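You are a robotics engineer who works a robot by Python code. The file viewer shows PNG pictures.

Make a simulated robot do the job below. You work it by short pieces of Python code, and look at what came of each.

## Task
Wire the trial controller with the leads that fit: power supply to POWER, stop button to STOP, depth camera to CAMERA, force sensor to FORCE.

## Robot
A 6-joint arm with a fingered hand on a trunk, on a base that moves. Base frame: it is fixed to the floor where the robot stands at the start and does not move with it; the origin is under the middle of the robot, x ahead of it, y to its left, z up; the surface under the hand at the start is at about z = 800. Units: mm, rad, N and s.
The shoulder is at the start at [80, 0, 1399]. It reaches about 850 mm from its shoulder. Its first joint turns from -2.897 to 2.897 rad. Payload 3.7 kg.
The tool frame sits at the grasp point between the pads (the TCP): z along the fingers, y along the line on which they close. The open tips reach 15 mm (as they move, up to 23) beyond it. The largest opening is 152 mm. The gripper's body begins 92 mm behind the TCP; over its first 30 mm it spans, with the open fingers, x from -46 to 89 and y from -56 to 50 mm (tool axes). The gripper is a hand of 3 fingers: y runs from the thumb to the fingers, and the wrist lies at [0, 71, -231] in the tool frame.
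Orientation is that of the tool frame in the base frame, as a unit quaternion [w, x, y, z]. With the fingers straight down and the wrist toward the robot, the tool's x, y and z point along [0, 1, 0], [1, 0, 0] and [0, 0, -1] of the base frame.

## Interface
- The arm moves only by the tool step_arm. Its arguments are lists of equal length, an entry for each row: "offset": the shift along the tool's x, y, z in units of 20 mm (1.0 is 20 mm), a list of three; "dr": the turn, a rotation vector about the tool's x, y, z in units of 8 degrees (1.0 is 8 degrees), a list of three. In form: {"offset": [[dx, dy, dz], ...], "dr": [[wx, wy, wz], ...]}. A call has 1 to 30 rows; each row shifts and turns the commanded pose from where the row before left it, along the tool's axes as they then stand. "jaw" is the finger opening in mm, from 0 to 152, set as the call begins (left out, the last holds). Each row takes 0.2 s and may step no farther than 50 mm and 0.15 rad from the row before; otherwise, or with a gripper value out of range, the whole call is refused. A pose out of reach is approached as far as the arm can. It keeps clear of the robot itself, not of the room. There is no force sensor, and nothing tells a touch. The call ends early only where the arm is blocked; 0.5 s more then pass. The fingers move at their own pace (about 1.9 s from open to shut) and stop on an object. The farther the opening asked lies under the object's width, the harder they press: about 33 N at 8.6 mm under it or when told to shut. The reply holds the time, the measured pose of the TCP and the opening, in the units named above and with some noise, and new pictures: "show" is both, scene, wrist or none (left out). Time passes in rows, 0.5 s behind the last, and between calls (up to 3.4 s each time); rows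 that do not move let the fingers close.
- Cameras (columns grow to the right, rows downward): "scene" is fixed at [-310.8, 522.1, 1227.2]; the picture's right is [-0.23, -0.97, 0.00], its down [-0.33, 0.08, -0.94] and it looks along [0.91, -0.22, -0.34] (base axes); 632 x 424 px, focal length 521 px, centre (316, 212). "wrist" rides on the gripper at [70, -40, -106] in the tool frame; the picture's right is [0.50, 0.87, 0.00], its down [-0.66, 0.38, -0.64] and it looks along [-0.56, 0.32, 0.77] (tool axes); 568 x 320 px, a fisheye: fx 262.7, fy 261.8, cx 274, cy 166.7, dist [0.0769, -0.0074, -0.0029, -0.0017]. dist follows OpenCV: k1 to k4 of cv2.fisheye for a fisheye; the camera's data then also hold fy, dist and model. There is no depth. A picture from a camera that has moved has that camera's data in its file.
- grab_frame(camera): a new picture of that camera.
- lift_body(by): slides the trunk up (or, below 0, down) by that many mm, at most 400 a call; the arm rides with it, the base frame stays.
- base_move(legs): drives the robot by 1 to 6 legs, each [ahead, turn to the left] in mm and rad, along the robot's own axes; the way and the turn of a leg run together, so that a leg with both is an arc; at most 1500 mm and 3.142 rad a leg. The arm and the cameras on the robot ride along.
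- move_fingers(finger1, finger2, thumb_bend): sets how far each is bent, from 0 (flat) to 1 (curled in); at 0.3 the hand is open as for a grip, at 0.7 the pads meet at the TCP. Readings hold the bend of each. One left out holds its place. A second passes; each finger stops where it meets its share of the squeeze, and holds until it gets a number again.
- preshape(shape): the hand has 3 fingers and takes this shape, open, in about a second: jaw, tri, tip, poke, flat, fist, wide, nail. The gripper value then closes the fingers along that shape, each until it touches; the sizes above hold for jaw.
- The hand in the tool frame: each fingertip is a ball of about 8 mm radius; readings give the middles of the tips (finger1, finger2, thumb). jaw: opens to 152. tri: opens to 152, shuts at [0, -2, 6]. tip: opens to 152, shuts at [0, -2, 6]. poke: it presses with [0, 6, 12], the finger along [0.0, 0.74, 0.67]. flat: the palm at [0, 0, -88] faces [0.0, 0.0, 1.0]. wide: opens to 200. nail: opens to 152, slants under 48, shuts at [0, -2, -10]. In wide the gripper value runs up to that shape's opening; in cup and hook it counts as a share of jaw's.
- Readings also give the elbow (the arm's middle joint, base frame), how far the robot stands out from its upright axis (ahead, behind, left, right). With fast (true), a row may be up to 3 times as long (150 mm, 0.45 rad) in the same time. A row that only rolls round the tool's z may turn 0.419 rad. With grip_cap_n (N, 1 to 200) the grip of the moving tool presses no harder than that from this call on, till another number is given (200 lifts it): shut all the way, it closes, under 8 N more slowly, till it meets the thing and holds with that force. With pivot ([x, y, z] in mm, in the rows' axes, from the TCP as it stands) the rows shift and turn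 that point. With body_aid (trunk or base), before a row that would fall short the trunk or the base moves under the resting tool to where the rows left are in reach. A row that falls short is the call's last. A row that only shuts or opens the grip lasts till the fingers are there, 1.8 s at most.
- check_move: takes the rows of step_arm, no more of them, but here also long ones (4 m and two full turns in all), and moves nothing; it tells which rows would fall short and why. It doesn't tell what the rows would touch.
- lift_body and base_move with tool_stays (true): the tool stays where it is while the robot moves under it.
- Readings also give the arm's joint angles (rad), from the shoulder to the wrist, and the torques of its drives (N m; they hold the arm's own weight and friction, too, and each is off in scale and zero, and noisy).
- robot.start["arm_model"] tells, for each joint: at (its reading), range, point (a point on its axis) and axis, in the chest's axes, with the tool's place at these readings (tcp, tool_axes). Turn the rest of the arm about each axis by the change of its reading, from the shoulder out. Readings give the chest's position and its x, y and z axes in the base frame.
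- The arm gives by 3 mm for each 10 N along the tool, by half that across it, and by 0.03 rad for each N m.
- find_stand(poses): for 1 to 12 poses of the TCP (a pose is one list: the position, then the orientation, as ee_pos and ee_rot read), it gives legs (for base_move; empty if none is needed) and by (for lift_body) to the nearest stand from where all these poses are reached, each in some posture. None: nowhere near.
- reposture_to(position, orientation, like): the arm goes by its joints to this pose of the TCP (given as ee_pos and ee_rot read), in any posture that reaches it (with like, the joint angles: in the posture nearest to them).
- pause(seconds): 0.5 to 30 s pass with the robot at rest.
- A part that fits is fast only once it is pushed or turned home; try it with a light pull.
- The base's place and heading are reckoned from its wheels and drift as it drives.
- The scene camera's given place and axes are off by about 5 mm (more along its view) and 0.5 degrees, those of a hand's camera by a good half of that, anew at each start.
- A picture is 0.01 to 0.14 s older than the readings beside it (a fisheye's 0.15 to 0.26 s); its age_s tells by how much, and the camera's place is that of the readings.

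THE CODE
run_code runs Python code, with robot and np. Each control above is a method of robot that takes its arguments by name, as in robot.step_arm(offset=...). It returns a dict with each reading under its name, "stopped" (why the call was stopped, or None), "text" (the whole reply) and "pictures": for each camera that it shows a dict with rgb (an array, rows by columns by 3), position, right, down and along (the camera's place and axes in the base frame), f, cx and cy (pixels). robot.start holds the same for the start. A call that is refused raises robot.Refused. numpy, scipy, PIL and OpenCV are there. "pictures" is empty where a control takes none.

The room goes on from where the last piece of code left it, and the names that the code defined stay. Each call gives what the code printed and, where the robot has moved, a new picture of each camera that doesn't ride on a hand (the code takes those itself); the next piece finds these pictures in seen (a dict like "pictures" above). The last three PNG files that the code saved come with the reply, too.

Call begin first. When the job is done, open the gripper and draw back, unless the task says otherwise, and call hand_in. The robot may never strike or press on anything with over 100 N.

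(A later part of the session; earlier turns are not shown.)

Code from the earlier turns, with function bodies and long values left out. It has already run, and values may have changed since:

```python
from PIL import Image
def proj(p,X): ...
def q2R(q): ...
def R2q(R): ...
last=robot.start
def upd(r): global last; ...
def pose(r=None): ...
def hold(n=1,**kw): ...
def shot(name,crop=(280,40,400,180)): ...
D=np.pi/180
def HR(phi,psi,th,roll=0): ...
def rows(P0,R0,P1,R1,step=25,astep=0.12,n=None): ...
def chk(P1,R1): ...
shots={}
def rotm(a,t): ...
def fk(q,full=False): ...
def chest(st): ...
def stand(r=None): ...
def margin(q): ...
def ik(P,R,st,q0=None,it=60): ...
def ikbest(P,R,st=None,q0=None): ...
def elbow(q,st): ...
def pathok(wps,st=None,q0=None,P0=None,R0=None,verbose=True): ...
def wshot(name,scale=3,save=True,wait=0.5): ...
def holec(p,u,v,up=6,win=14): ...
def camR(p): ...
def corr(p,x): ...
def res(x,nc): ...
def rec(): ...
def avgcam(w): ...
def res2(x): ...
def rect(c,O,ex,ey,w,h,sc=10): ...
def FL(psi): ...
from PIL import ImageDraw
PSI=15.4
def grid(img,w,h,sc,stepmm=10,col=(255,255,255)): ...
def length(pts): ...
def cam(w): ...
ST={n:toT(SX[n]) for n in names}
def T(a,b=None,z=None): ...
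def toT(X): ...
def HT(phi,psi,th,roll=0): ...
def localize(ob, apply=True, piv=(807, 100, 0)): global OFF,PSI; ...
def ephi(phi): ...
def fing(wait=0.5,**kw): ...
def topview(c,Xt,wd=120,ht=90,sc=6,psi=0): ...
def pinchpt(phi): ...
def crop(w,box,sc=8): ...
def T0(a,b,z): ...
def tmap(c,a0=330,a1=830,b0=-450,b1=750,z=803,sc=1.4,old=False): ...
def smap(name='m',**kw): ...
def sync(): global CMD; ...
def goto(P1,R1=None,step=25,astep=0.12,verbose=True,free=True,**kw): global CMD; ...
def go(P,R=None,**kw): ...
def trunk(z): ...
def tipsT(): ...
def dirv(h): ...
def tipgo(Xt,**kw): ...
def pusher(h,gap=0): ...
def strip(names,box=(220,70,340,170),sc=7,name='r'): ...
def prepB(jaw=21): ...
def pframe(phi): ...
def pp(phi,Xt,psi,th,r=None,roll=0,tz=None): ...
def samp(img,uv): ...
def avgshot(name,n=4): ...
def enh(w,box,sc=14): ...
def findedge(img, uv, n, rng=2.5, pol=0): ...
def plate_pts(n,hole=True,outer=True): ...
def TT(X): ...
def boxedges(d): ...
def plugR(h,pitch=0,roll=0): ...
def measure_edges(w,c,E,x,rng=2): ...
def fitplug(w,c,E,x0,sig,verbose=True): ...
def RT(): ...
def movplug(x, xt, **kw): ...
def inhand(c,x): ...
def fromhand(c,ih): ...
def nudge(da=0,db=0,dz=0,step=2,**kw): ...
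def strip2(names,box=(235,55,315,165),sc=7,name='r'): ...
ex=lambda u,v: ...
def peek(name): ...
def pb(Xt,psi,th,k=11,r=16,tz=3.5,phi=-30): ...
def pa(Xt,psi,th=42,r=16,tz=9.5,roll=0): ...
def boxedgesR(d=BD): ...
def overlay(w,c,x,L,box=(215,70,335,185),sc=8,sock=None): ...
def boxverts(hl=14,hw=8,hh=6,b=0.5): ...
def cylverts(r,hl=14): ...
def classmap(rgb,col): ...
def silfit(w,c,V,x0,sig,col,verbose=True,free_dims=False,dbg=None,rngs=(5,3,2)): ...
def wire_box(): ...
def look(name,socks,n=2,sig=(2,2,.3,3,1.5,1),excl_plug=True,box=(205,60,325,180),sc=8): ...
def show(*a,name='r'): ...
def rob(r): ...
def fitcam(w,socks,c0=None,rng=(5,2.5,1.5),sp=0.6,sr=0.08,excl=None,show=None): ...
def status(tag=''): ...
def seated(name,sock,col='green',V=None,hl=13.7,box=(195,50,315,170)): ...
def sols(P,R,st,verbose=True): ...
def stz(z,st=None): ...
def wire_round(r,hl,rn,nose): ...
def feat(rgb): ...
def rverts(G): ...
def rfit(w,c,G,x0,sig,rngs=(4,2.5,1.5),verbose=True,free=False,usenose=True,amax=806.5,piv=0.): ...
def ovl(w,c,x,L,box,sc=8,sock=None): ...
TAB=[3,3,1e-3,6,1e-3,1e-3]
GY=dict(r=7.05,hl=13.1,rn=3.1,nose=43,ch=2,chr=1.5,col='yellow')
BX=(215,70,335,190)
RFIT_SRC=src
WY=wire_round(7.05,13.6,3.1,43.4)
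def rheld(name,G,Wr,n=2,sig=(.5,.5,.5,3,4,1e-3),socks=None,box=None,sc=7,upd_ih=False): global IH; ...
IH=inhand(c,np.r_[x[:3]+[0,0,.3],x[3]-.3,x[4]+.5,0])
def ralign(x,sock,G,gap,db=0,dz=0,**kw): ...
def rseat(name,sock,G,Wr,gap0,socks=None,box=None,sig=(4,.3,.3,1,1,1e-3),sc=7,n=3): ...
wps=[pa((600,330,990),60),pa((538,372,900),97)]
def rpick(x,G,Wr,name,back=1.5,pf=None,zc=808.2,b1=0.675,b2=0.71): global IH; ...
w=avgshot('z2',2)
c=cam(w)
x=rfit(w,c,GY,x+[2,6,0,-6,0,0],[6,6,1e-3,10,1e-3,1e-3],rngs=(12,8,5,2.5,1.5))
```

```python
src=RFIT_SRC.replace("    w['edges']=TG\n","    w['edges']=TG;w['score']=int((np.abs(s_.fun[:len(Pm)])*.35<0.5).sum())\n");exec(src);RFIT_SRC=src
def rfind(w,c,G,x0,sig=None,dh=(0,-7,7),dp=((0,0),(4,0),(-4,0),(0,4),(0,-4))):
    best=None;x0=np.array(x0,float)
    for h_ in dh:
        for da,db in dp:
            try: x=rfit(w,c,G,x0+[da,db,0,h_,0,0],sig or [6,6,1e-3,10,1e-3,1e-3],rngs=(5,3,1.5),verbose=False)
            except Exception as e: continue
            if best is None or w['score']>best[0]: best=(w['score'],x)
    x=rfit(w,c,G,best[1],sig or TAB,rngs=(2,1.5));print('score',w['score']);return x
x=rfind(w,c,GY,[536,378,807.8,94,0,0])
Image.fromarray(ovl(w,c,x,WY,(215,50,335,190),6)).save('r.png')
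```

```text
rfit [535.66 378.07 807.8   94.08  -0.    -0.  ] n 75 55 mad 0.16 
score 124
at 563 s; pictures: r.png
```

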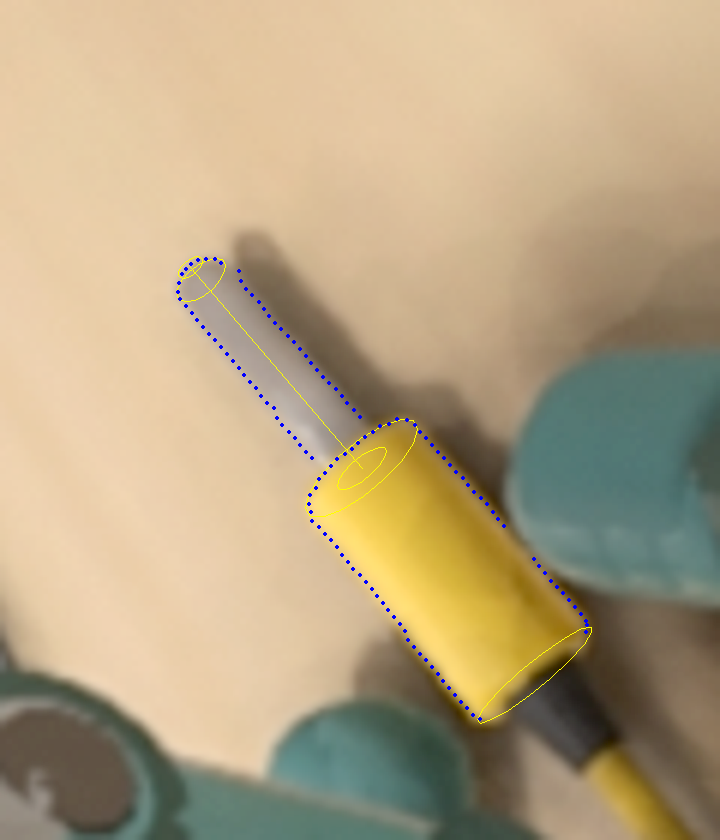

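```python
def avgP(n=4):
    Ps=[]
    for i in range(n): upd(robot.pause(seconds=0.5));Ps.append(toT(pose()[0]))
    return np.mean(Ps,0)
def servo(P,tol=0.5,it=3,n=3,g=0.9):
    for k in range(it):
        e=toT(P)-avgP(n)
        if np.abs(e).max()<tol: break
        nudge(*(e*g),step=3)
    return e
def rpick(x,G,Wr,name,back=1.5,pf=None,zc=808.3,b0=0.657,b1=0.68,b2=0.71,first=True):
    global IH
    pf=pf or (lambda X,h:pa(X,h))
    C=x[:3]-back*dirv(x[3]);h=x[3]
    if first:
        fing(finger1=0.62,finger2=0.62,wait=0);go(*pf((C[0],C[1],825),h),verbose=False)
    go(*pf((C[0],C[1],812),h),step=5,verbose=False)
    w=avgshot(name+'a',3);c=cam(w);x=rfit(w,c,G,x,TAB,rngs=(3,2,1.5))
    C=x[:3]-back*dirv(x[3]);print('servo',servo(pf((C[0],C[1],810.8),h)[0]).round(1))
    fing(finger1=b0,finger2=b0);status()
    nudge(dz=zc-810.8,step=3);print((avgP(3)-toT(pf((C[0],C[1],zc),h)[0])).round(1));status()
    fing(finger1=b1,finger2=b1,wait=0);fing(finger1=b2,finger2=b2);status()
    w=avgshot(name,3);c=cam(w);x=rfind(w,c,G,x+np.r_[2*dirv(x[3]),0,0,0],dh=(0,-4,4),dp=((0,0),(2,2),(-2,-2),(2,-2),(-2,2)));IH=inhand(c,x)
    w['ov']=ovl(w,c,x,Wr,BX,7);w['pl']=enh(w,BX,7);return w,c,x
w,c,x=rpick(x,GY,WY,'z3',first=False);show(('z3','ov'),('z3','pl'))
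```

```text
rfit [536.4  378.39 807.8   93.89  -0.    -0.  ] n 70 55 mad 0.17 
servo [1.2 0.7 0. ]
bend [0.65, 0.65, 1.0] tips [[14.9, 9.0, 7.3], [-14.9, 8.8, 5.9], [0.1, 30.1, -40.6]] r [17.41 17.3  30.1 ]
 tcp [537.5 377.4 822.5] cmd [537.9 376.3 823.9] tips [552.5 376.6 811.  522.8 373.8 812.3] tq [-0.87, 15.51, 1.45, 7.1, 0.97, -0.08, -0.08]
[0.8 0.7 1.6]
 tcp [537.3 377.2 822.3] cmd [537.9 376.3 821.4] tips [552.3 376.4 810.8 522.6 373.6 812. ] tq [-0.78, 15.59, 1.55, 7.1, 0.95, -0.06, -0.03]
bend [0.67, 0.67, 1.0] tips [[11.8, 6.8, 6.2], [-11.5, 7.3, 6.7], [0.1, 30.7, -39.0]] r [13.62 13.62 30.7 ]
bend [0.67, 0.65, 1.0] tips [[10.6, 6.1, 8.6], [-12.8, 6.7, 8.5], [-0.4, 29.4, -39.7]] r [12.23 14.45 29.4 ]
 tcp [538.7 376.8 822.7] cmd [537.9 376.3 821.4] tips [549.2 378.7 812.2 525.8 376.6 811.9] tq [-1.07, 13.58, 1.35, 6.22, 0.52, -0.18, 0.0]
rfit [537.98 380.52 807.8   94.94  -0.    -0.  ] n 39 55 mad 0.17 
score 84
at 577 s; pictures: scene, r.png
```

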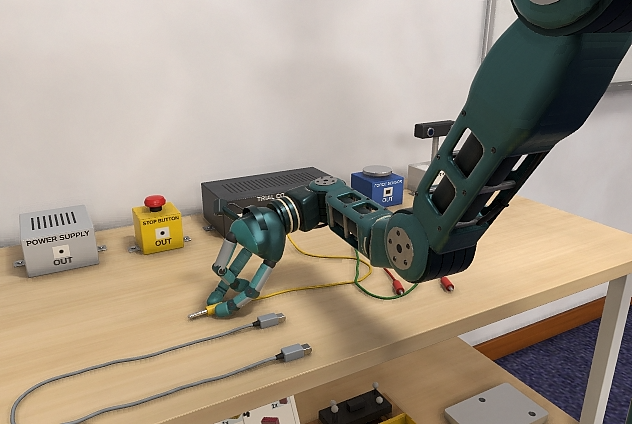

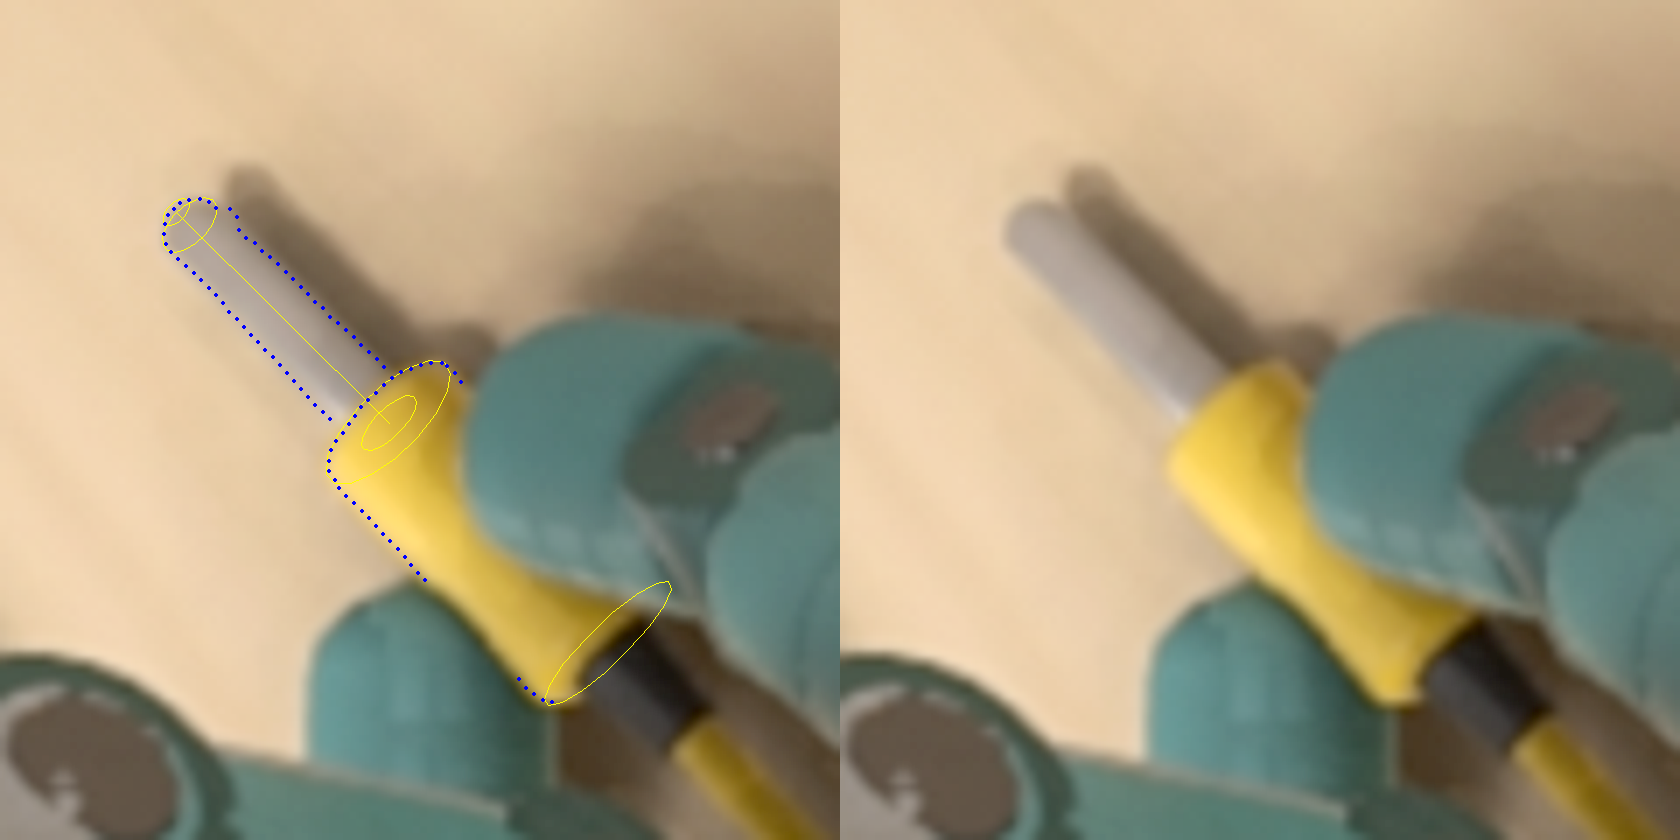

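```python
fing(finger1=0.66,finger2=0.66);status()
nudge(dz=-2.2,step=3);print(avgP(3).round(1));status()
fing(finger1=0.68,finger2=0.68);status();fing(finger1=0.71,finger2=0.71);print(avgP(3).round(1));status()
w=avgshot('z4',3);c=cam(w);x=rfind(w,c,GY,x,dh=(0,-4,4),dp=((0,0),(2,2),(-2,-2),(2,-2),(-2,2)));IH=inhand(c,x)
w['ov']=ovl(w,c,x,WY,BX,7);w['pl']=enh(w,BX,7);show(('z4','ov'),('z4','pl'))
```

```text
bend [0.68, 0.65, 1.0] tips [[8.9, 4.6, 9.2], [-16.4, 8.4, 6.2], [0.1, 30.1, -39.8]] r [10.02 18.43 30.1 ]
 tcp [538.2 376.3 820.7] cmd [537.9 376.3 821.4] tips [546.9 379.6 810.8 522.  373.1 810.5] tq [-0.97, 14.84, 1.28, 6.97, 0.93, -0.08, 0.02]
[537.  376.8 820.2]
 tcp [536.6 377.3 820.5] cmd [537.9 376.3 819.2] tips [541.9 382.3 812.1 517.4 370.8 810.9] tq [-0.82, 13.42, 1.58, 5.97, 0.43, -0.21, 0.03]
bend [0.66, 0.67, 1.0] tips [[9.4, 6.9, 10.1], [-13.0, 7.9, 5.5], [0.4, 28.8, -39.7]] r [11.66 15.21 28.8 ]
 tcp [537.5 376.7 820.2] cmd [537.9 376.3 819.2] tips [546.8 379.  808.1 524.7 373.7 810.8] tq [-0.87, 12.82, 1.53, 5.33, 0.05, -0.33, 0.07]
bend [0.65, 0.66, 1.0] tips [[13.6, 8.3, 8.5], [-10.4, 6.2, 8.6], [0.7, 30.6, -40.3]] r [15.93 12.11 30.61]
[535.3 375.7 822.1]
 tcp [535.3 375.7 822.1] cmd [537.9 376.3 819.2] tips [548.9 376.3 810.2 524.8 376.1 811.6] tq [-0.64, 13.52, 1.44, 5.48, -0.01, 0.19, -0.18]
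rfit [538.24 382.05 807.8   88.11  -0.    -0.  ] n 43 58 mad 0.18 
score 94
at 587 s; pictures: scene, r.png
```

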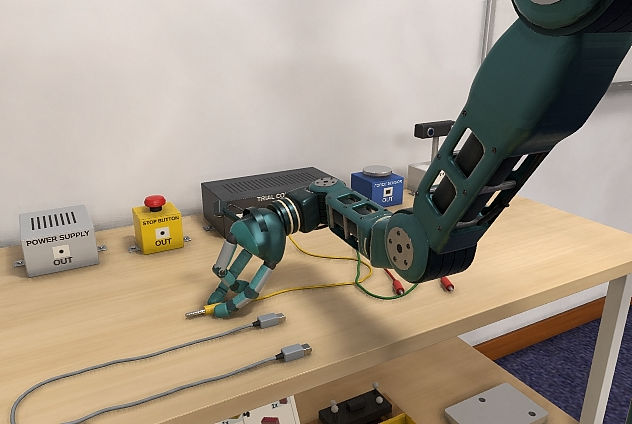

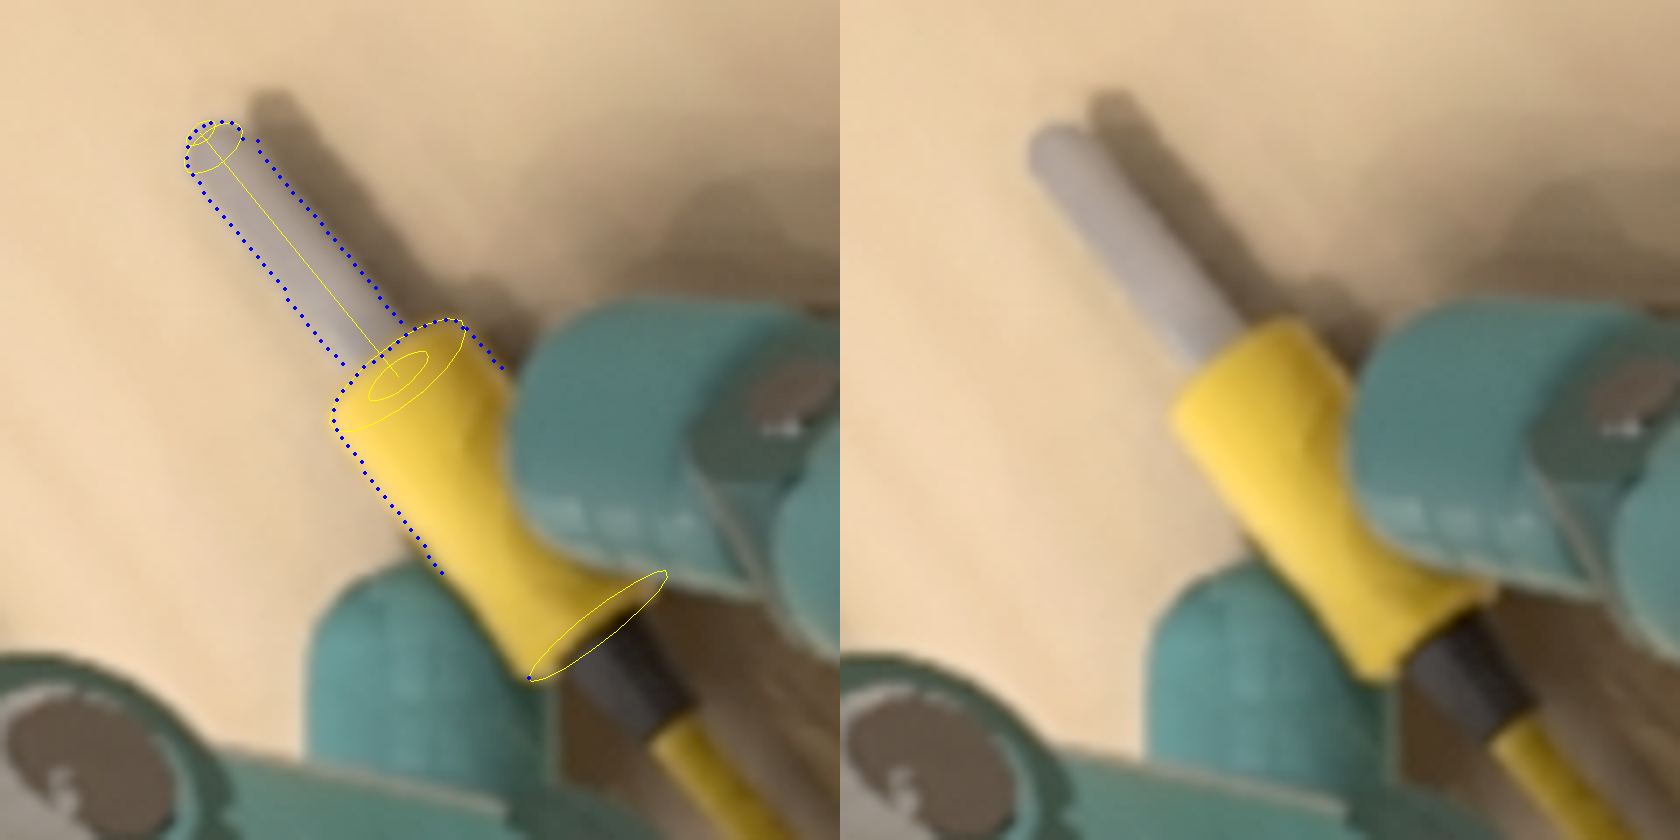

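```python
nudge(dz=9,step=2)
w,c,x=rheld('z5',GY,WY,sig=(1,1,.5,4,4,1e-3))
nudge(dz=30,step=5)
w,c,x=rheld('z6',GY,WY,sig=(1,1,.5,4,4,1e-3))
show(('z5','ov'),('z6','ov'))
```

```text
z5 rigid [539.2 382.7 814.1  88.   -0.1] fit [540.1 382.7 813.3  84.8  -2.3] tips [ 13.6   8.3   8.5 -10.1   6.4   8.4] tq [-0.47, 15.54, 1.52, 6.67]
z6 rigid [539.5 383.  843.2  88.   -0.2] fit [540.3 383.  842.2  85.6  -3.1] tips [ 13.6   8.3   8.5 -10.1   6.4   8.4] tq [-0.51, 15.66, 1.54, 7.11]
at 591 s; pictures: scene, r.png
```

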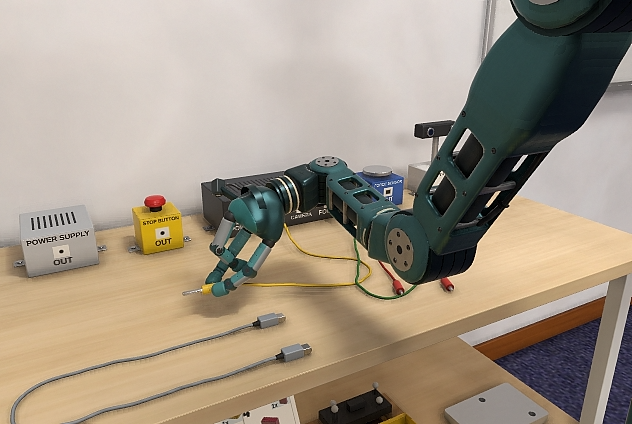

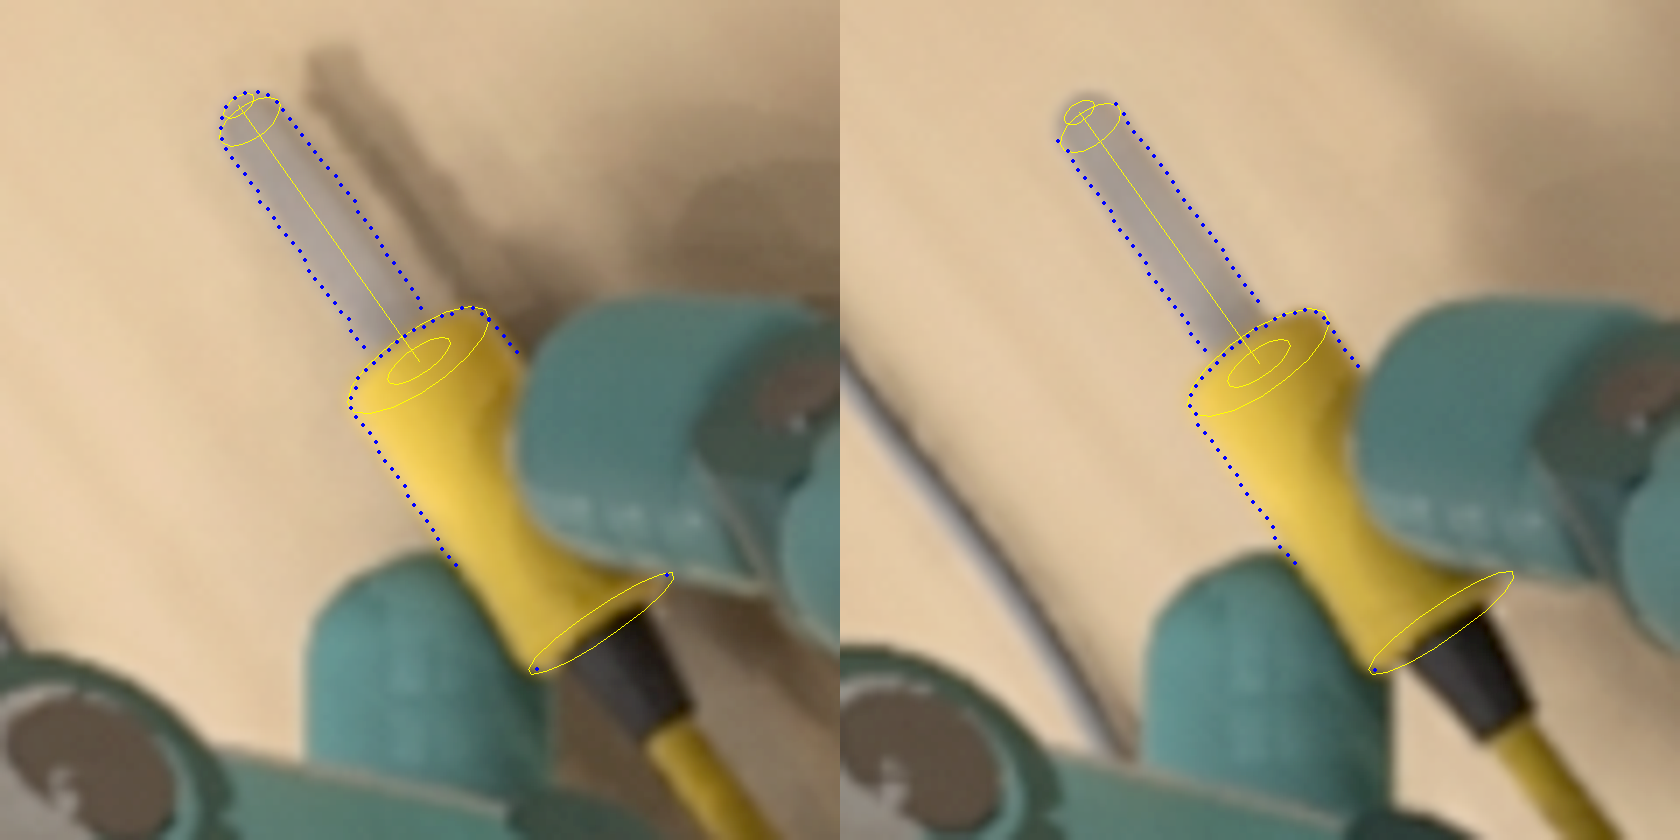

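```python
w,c,x=rheld('z6',GY,WY,sig=(1,1,.5,4,4,1e-3),upd_ih=True)
w,c,x=rheld('z6',GY,WY,sig=(.5,.5,.3,2,2,1e-3),upd_ih=True)
go(*pa((590,390,875),70),step=12,astep=0.06,free=False)
go(*pa((650,394,875),50),step=12,astep=0.06,free=False)
trunk(1290)
def mkst(a,b,hd,z): X=T(a,b,0);return (X[0],X[1],(hd+PSI)*D,z)
def basechk(seq,z):
    P,R=pose();q=np.array(last['joint angles'])
    for (s0,s1) in zip(seq[:-1],seq[1:]):
        worst=0;mm=9;ez=9999
        for t in np.linspace(0,1,12):
            st=mkst(*(np.array(s0)*(1-t)+np.array(s1)*t),z);q,e=ik(P,R,st,q);worst=max(worst,e);mm=min(mm,margin(q));ez=min(ez,elbow(q,st)[2])
        print(s1,q,'worst',round(worst,1),'margin',round(mm,2),'elbow',toT(elbow(q,st)).round(),round(ez))
def baseT():
    r=last['robot x, y, heading'];X=toT([r[0],r[1],0]);return np.array([X[0],X[1],r[2]/D-PSI])
print(baseT())
basechk([(37,176,0),(12,176,0),(12,176,90),(12,420,90),(12,420,0),(50,420,0)],1290)
w,c,x=rheld('z7',GY,WY,sig=(.5,.5,.3,2,2,1e-3));show(('z7','ov'))
```

```text
z6 rigid [539.5 383.  843.1  88.   -0.2] fit [540.2 383.2 842.1  84.7  -1.8] tips [ 13.6   8.3   8.5 -10.1   6.4   8.4] tq [-0.9, 15.53, 1.66, 7.19]
z6 rigid [540.2 383.2 842.   84.7  -1.8] fit [540.  383.3 841.7  84.6  -1.8] tips [ 13.6   8.3   8.5 -10.1   6.4   8.4] tq [-0.72, 15.56, 1.59, 6.74]
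at [588.8 391.2 885.7] err [-1.1  1.6 -1.7] aerr [-0.1  0.3  0.2] q [-0.03  0.33  0.    1.58  1.3  -1.26  1.99]
at [650.1 394.7 886.7] err [ 0.4  1.  -0.7] aerr [-0.2 -0.  -0.2] q [-0.13  0.33  0.    1.58  1.05 -0.87  2.17]
trunk 1289.4 None elbow [255. 202. 977.]
[ 37.12 175.98   0.68]
(12, 176, 0) [-0.15  0.4   0.    1.39  1.14 -0.8   2.03] worst 0.0 margin 0.92 elbow [254. 200. 989.] 977
(12, 176, 90) [ 1.61  0.68  0.    0.89  1.39 -0.91  1.68] worst 0.0 margin 0.86 elbow [ 253.  247. 1046.] 988
(12, 420, 90) [ 2.04  1.08  0.    0.06  1.53 -1.26  1.15] worst 18.6 margin 0.03 elbow [ 295.  355. 1161.] 1046
(12, 420, 0) [ 0.44  1.02  0.    0.03  1.56 -1.43  1.14] worst 44.2 margin 0.0 elbow [ 372.  289. 1142.] 1119
(50, 420, 0) [ 0.48  0.99  0.    0.03  1.55 -1.53  1.13] worst 63.0 margin 0.0 elbow [ 399.  279. 1132.] 1132
z7 rigid [654.6 396.9 871.7  40.6  -1.6] fit [654.7 396.9 871.4  41.2  -0.7] tips [ 13.6   8.3   8.5 -10.1   6.4   8.4] tq [-0.58, 15.24, 1.7, 8.07]
at 597 s; pictures: scene, r.png
```

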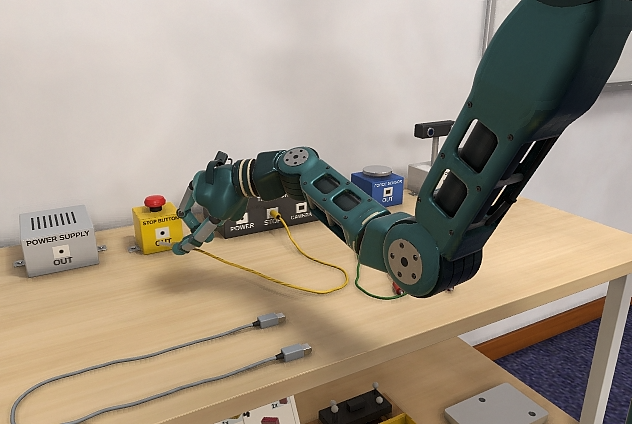

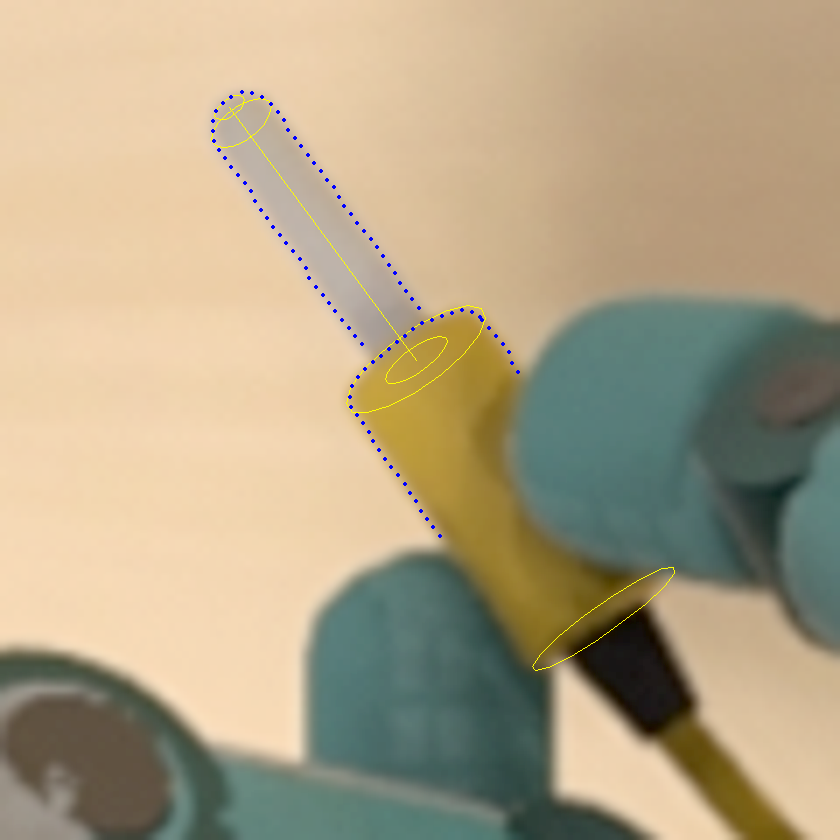

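```python
IH=inhand(c,x)
basechk([(37,176,0),(12,176,0),(12,176,-90),(12,420,-90),(12,420,0),(50,420,0)],1290)
```

```text
(12, 176, 0) [-0.15  0.4   0.    1.39  1.14 -0.81  2.03] worst 0.0 margin 0.92 elbow [254. 200. 989.] 977
(12, 176, -90) [-1.85  0.78  0.    0.68  1.47 -0.59  1.6 ] worst 0.1 margin 0.65 elbow [ 268.  168. 1073.] 989
(12, 420, -90) [-1.37  0.73  0.    0.79  1.43 -1.07  1.59] worst 0.1 margin 0.65 elbow [ 260.  290. 1059.] 1046
(12, 420, 0) [ 0.41  0.51  0.    1.21  1.38 -1.3   1.76] worst 0.1 margin 0.7 elbow [ 272.  342. 1009.] 1005
(50, 420, 0) [ 0.44  0.39  0.    1.4   1.37 -1.35  1.83] worst 0.0 margin 0.65 elbow [277. 350. 988.] 988
at 597 s; pictures: none, as the robot has not moved
```

```python
pts=[T(-166,584,0),T(-166,584,400),T(-166,584,800),T(-166,584,1227),T(50,600,0),T(200,700,0)]
res=[]
for k,w in shots.items():
    try: c=cam(w)
    except Exception as e: continue
    uv=proj(c,np.array(pts));ins=[(3<u<565 and 3<v<317) for u,v in uv]
    if any(ins): res.append((sum(ins),k,ins))
res.sort(key=lambda r:-r[0]);print(res[:12])
ims=[]
for n,k,ins in res[:2]:
    w=shots[k];im=Image.fromarray(w['rgb']).resize((1136,640));d=ImageDraw.Draw(im)
    for u,v in proj(cam(w),np.array(pts))*2: d.ellipse([u-6,v-6,u+6,v+6],outline=(255,0,0),width=2)
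    ims.append(np.array(im))
if ims: Image.fromarray(np.vstack(ims)).save('r.png')
```

```text
[(np.int64(5), 'y0', [np.True_, np.True_, np.True_, np.False_, np.True_, np.True_]), (np.int64(5), 'y1', [np.True_, np.True_, np.True_, np.False_, np.True_, np.True_]), (np.int64(5), 'y2', [np.True_, np.True_, np.True_, np.False_, np.True_, np.True_]), (np.int64(5), 'y3', [np.True_, np.True_, np.True_, np.False_, np.True_, np.True_]), (np.int64(5), 'y4', [np.True_, np.True_, np.True_, np.False_, np.True_, np.True_]), (np.int64(5), 'y5', [np.True_, np.True_, np.True_, np.False_, np.True_, np.True_]), (np.int64(5), 'y6', [np.True_, np.True_, np.True_, np.False_, np.True_, np.True_]), (np.int64(5), 'y7', [np.True_, np.True_, np.True_, np.False_, np.True_, np.True_]), (np.int64(5), 'z0', [np.True_, np.True_, np.True_, np.False_, np.True_, np.True_]), (np.int64(5), 'z1a', [np.True_, np.True_, np.True_, np.False_, np.True_, np.True_]), (np.int64(5), 'z1', [np.True_, np.True_, np.True_, np.False_, np.True_, np.True_]), (np.int64(5), 'z2', [np.True_, np.True_, np.True_, np.False_, np.True_, np.True_])]
at 597 s; pictures: r.png
```

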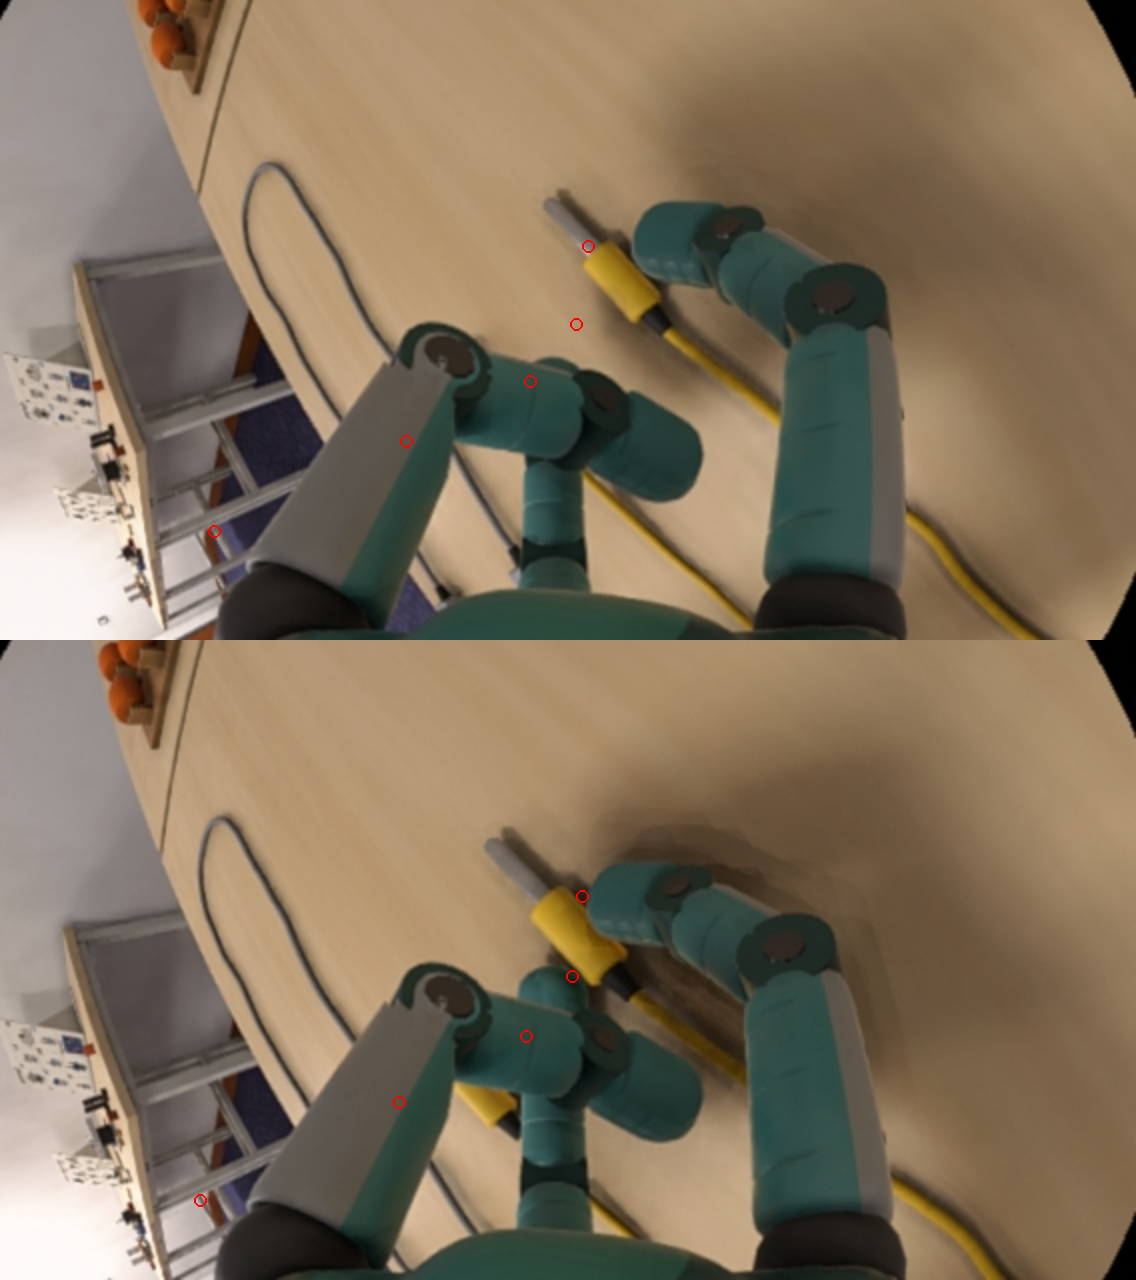

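```python
def bmove(legs):
    r=upd(robot.base_move(legs=legs,tool_stays=True));sync()
    print('stopped',r['stopped'],'base',baseT().round(1),'tcp',toT(pose()[0]).round(1),'q',np.round(r['joint angles'],2),'trunk',r['chest position'][2]);return r
b=baseT()
r=bmove([[-25,0],[0,(-90-b[2])*D]])
if not r['stopped']: r=bmove([[-244,0]])
print(r['text'][:300])
```

```text
stopped None base [ 13.2 181.5 -88. ] tcp [638.5 421.8 886. ] q [-1.84  0.78  0.    0.7   1.46 -0.6   1.61] trunk 1289.0
stopped None base [  3.8 430.2 -87.8] tcp [639.3 426.5 886.2] q [-1.36  0.73  0.    0.8   1.44 -1.08  1.59] trunk 1289.9
clock: 616.5
ee_pos: [511.8, 579.3, 886.2]
ee_rot: [-0.351, 0.915, -0.184, 0.07]
finger_gap: 36.6
shape: fingers
bend: [0.68, 0.71, 1.0]
fingertips: [[10.8, 7.3, 3.8], [-2.0, 1.5, 8.3], [0.4, 29.2, -39.6]]
joint angles: [-1.365, 0.728, 0.0, 0.796, 1.438, -1.08, 1.592]
joint torques: [-0.44, 21.28, 1
at 617 s; pictures: scene
```

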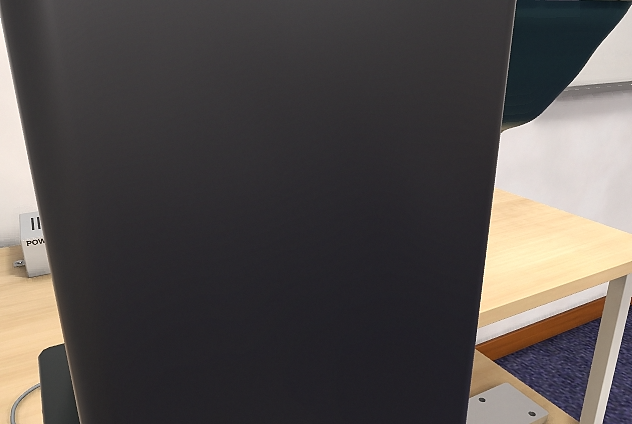

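```python
w=wshot('a1');tmap(cam(w),450,830,100,600,807,2.5).save('t.png')
```

```text
at 617 s; pictures: scene, a1.png, t.png
```

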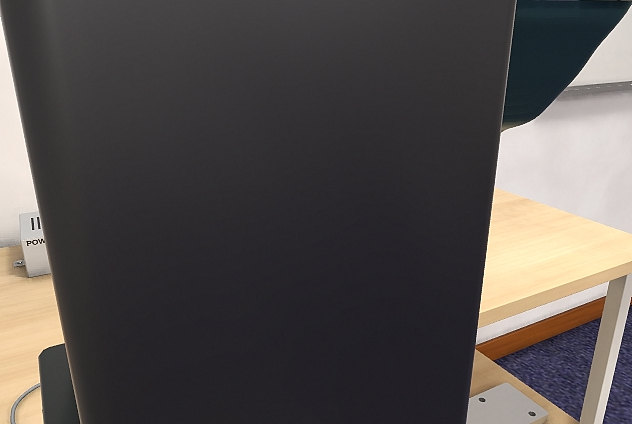

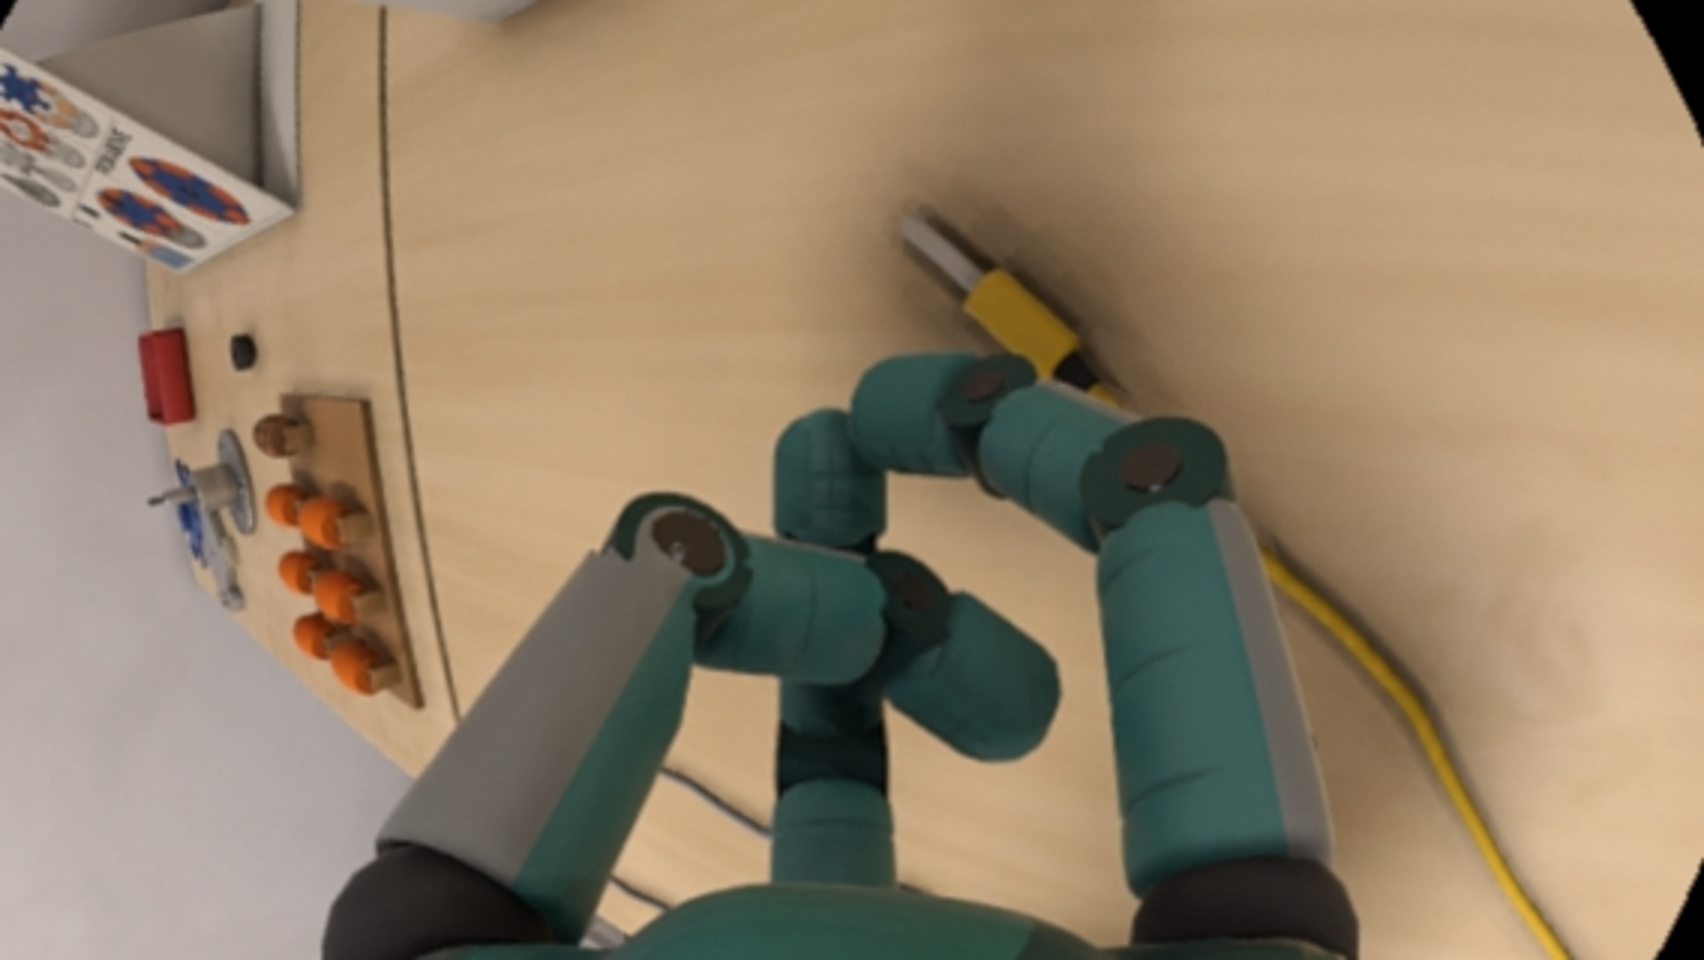

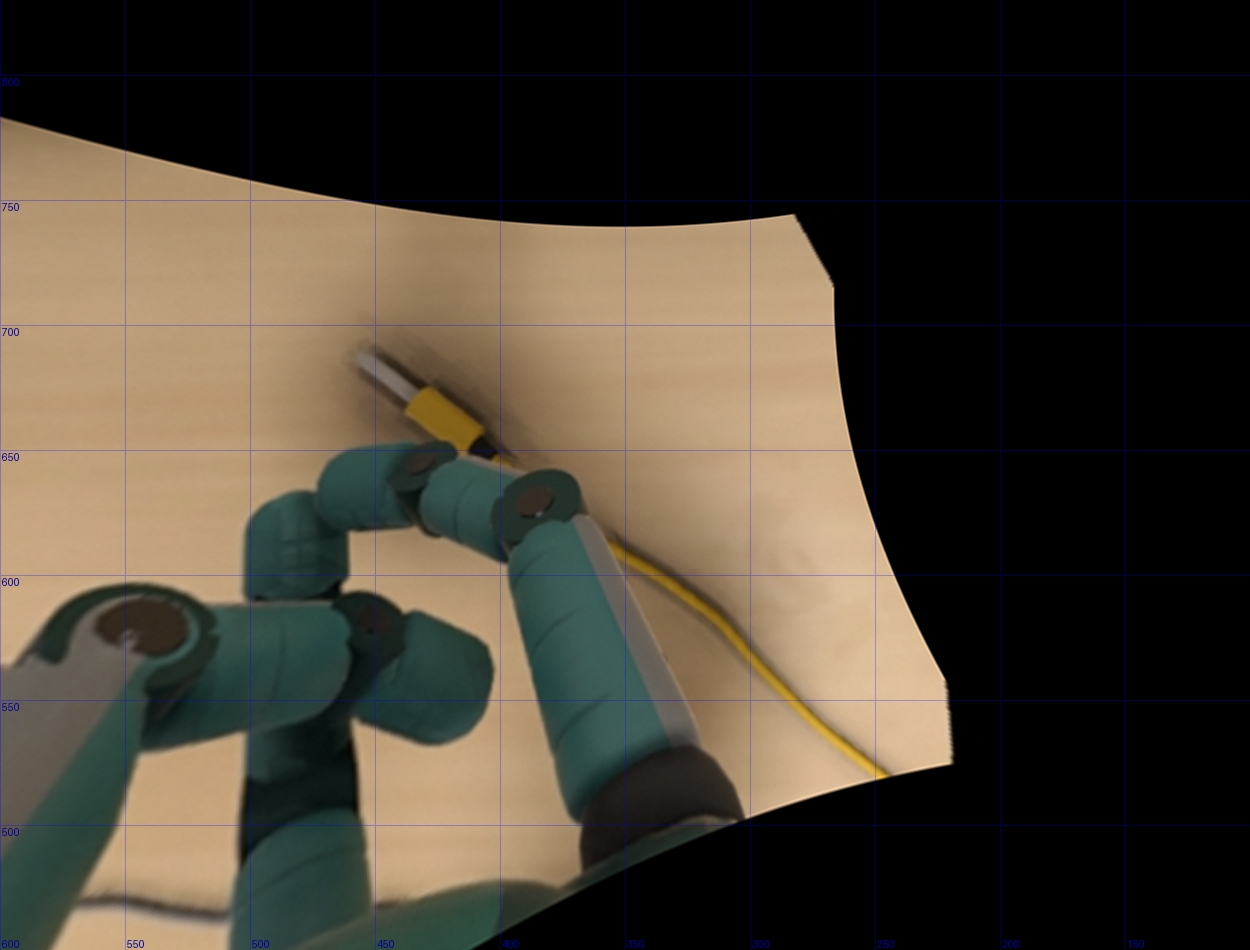

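```python
fing(finger1=0.55,finger2=0.55,wait=0)
nudge(dz=60,step=20)
b=baseT();r=bmove([[0,(-b[2]-1)*D]])
b=baseT();r=bmove([[48-b[0],0]])
go(*pa((680,400,900),15,roll=10))
w=wshot('l0')
```

```text
bend [0.55, 0.56, 1.0] tips [[31.3, 18.3, 5.8], [-29.7, 18.1, 6.3], [0.3, 29.8, -39.8]] r [36.26 34.78 29.8 ]
stopped None base [  4.1 427.3  -2.8] tcp [637.  407.7 945.5] q [ 0.35  0.52  0.    1.4   1.34 -1.35  1.97] trunk 1289.9
stopped None base [ 47.8 425.1  -2.8] tcp [638.1 406.4 945.8] q [ 0.39  0.4   0.    1.61  1.34 -1.4   2.05] trunk 1288.6
at [681.6 397.6 912.5] err [ 1.5 -0.2  0.3] aerr [-0.   0.2  0. ] q [ 0.22  0.25  0.    1.72  0.86 -0.76  2.54]
at 636 s; pictures: scene, l0.png
```

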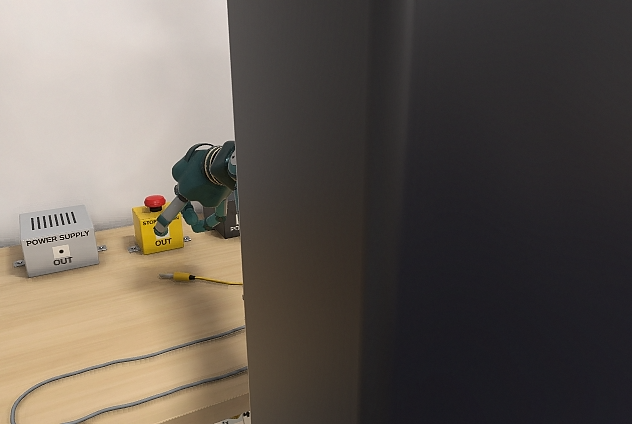

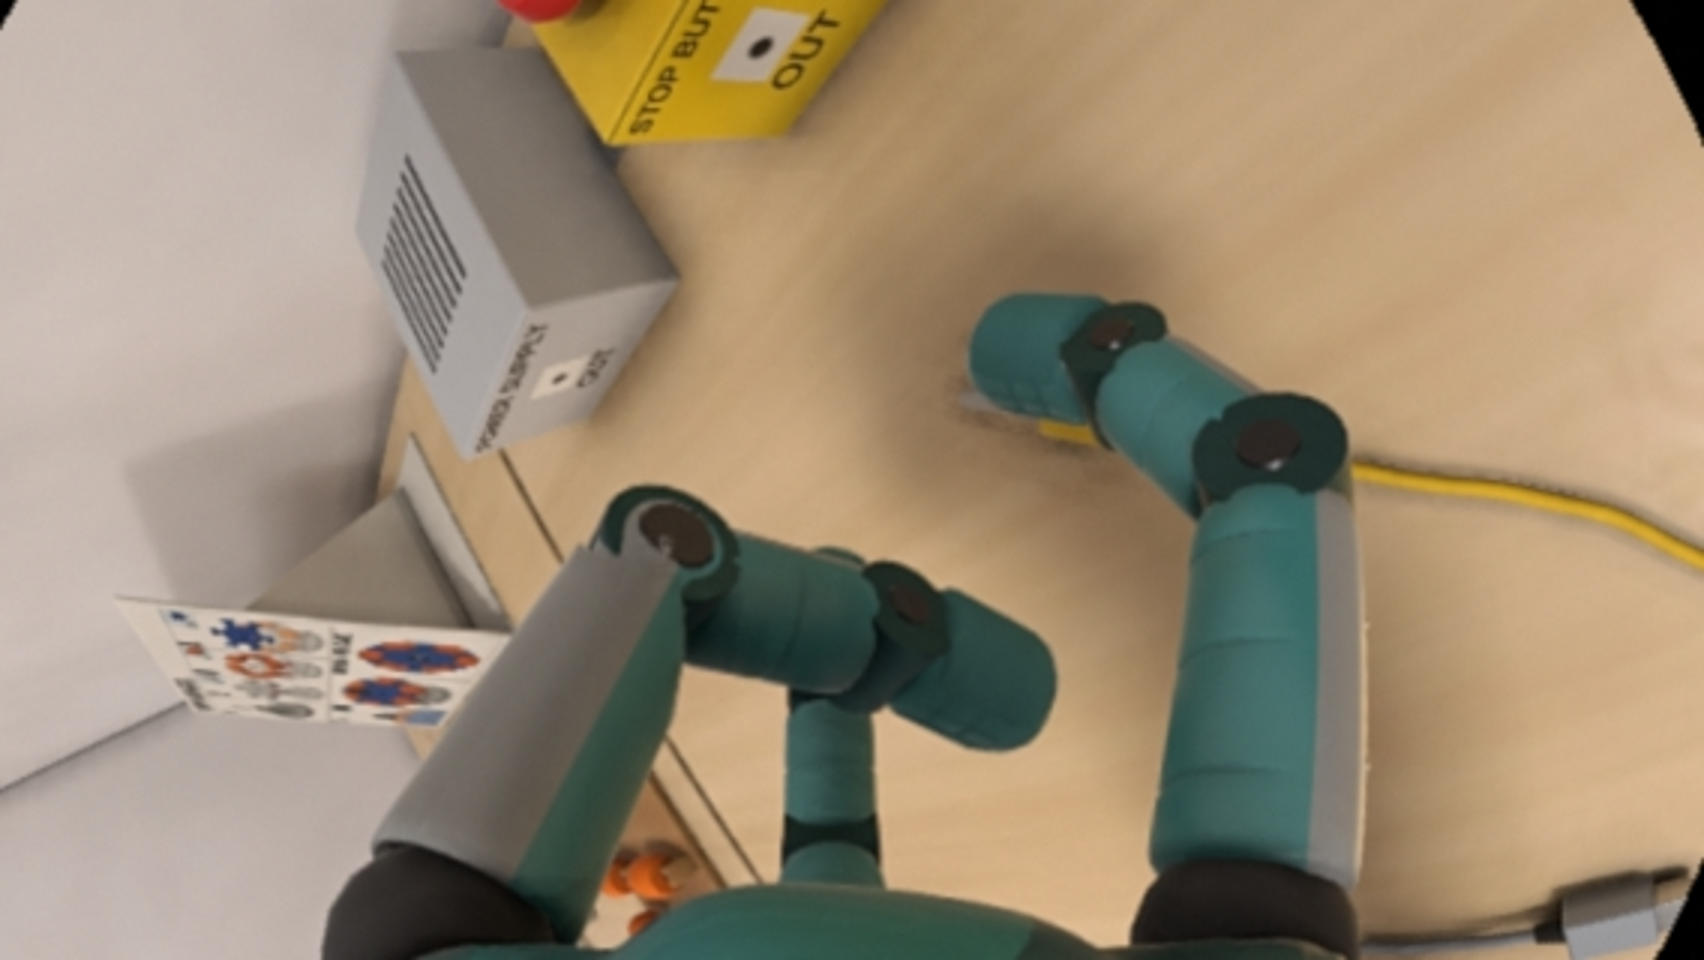

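```python
go(*pa((730,385,880),5,roll=22));w1=avgshot('l1',4)
go(*pa((730,215,885),0,roll=10));w2=avgshot('l2',4)
go(*pa((730,130,885),0,roll=10));w3=avgshot('l3',4)
ims=[]
for w in(w1,w2,w3):
    im=Image.fromarray(w['rgb']).crop((100,0,340,200)).resize((600,500),Image.BICUBIC);d=ImageDraw.Draw(im)
    for n in ST:
        u,v=(proj(cam(w),T(ST[n]))+.5-[100,0])*2.5;d.ellipse([u-3,v-3,u+3,v+3],outline=(255,0,0));d.text((u+4,v),n,fill=(255,0,0))
    ims.append(np.array(im))
Image.fromarray(np.hstack(ims)).save('r.png')
```

```text
at [729.3 381.4 890.4] err [-0.7  1.1 -1.1] aerr [ 0.1 -0.1 -0.2] q [ 0.21  0.35  0.    1.45  0.86 -0.53  2.69]
at [729.5 212.4 899.2] err [-0.1 -0.5  2. ] aerr [-0.1 -0.3  0.1] q [ 0.48  0.5   0.    1.25  1.08 -0.64  2.26]
at [727.8 127.5 900. ] err [-1.8 -0.3  2.8] aerr [-0.1 -0.3  0.1] q [ 0.63  0.69  0.    0.92  1.33 -0.72  1.95]
at 642 s; pictures: scene, r.png
```

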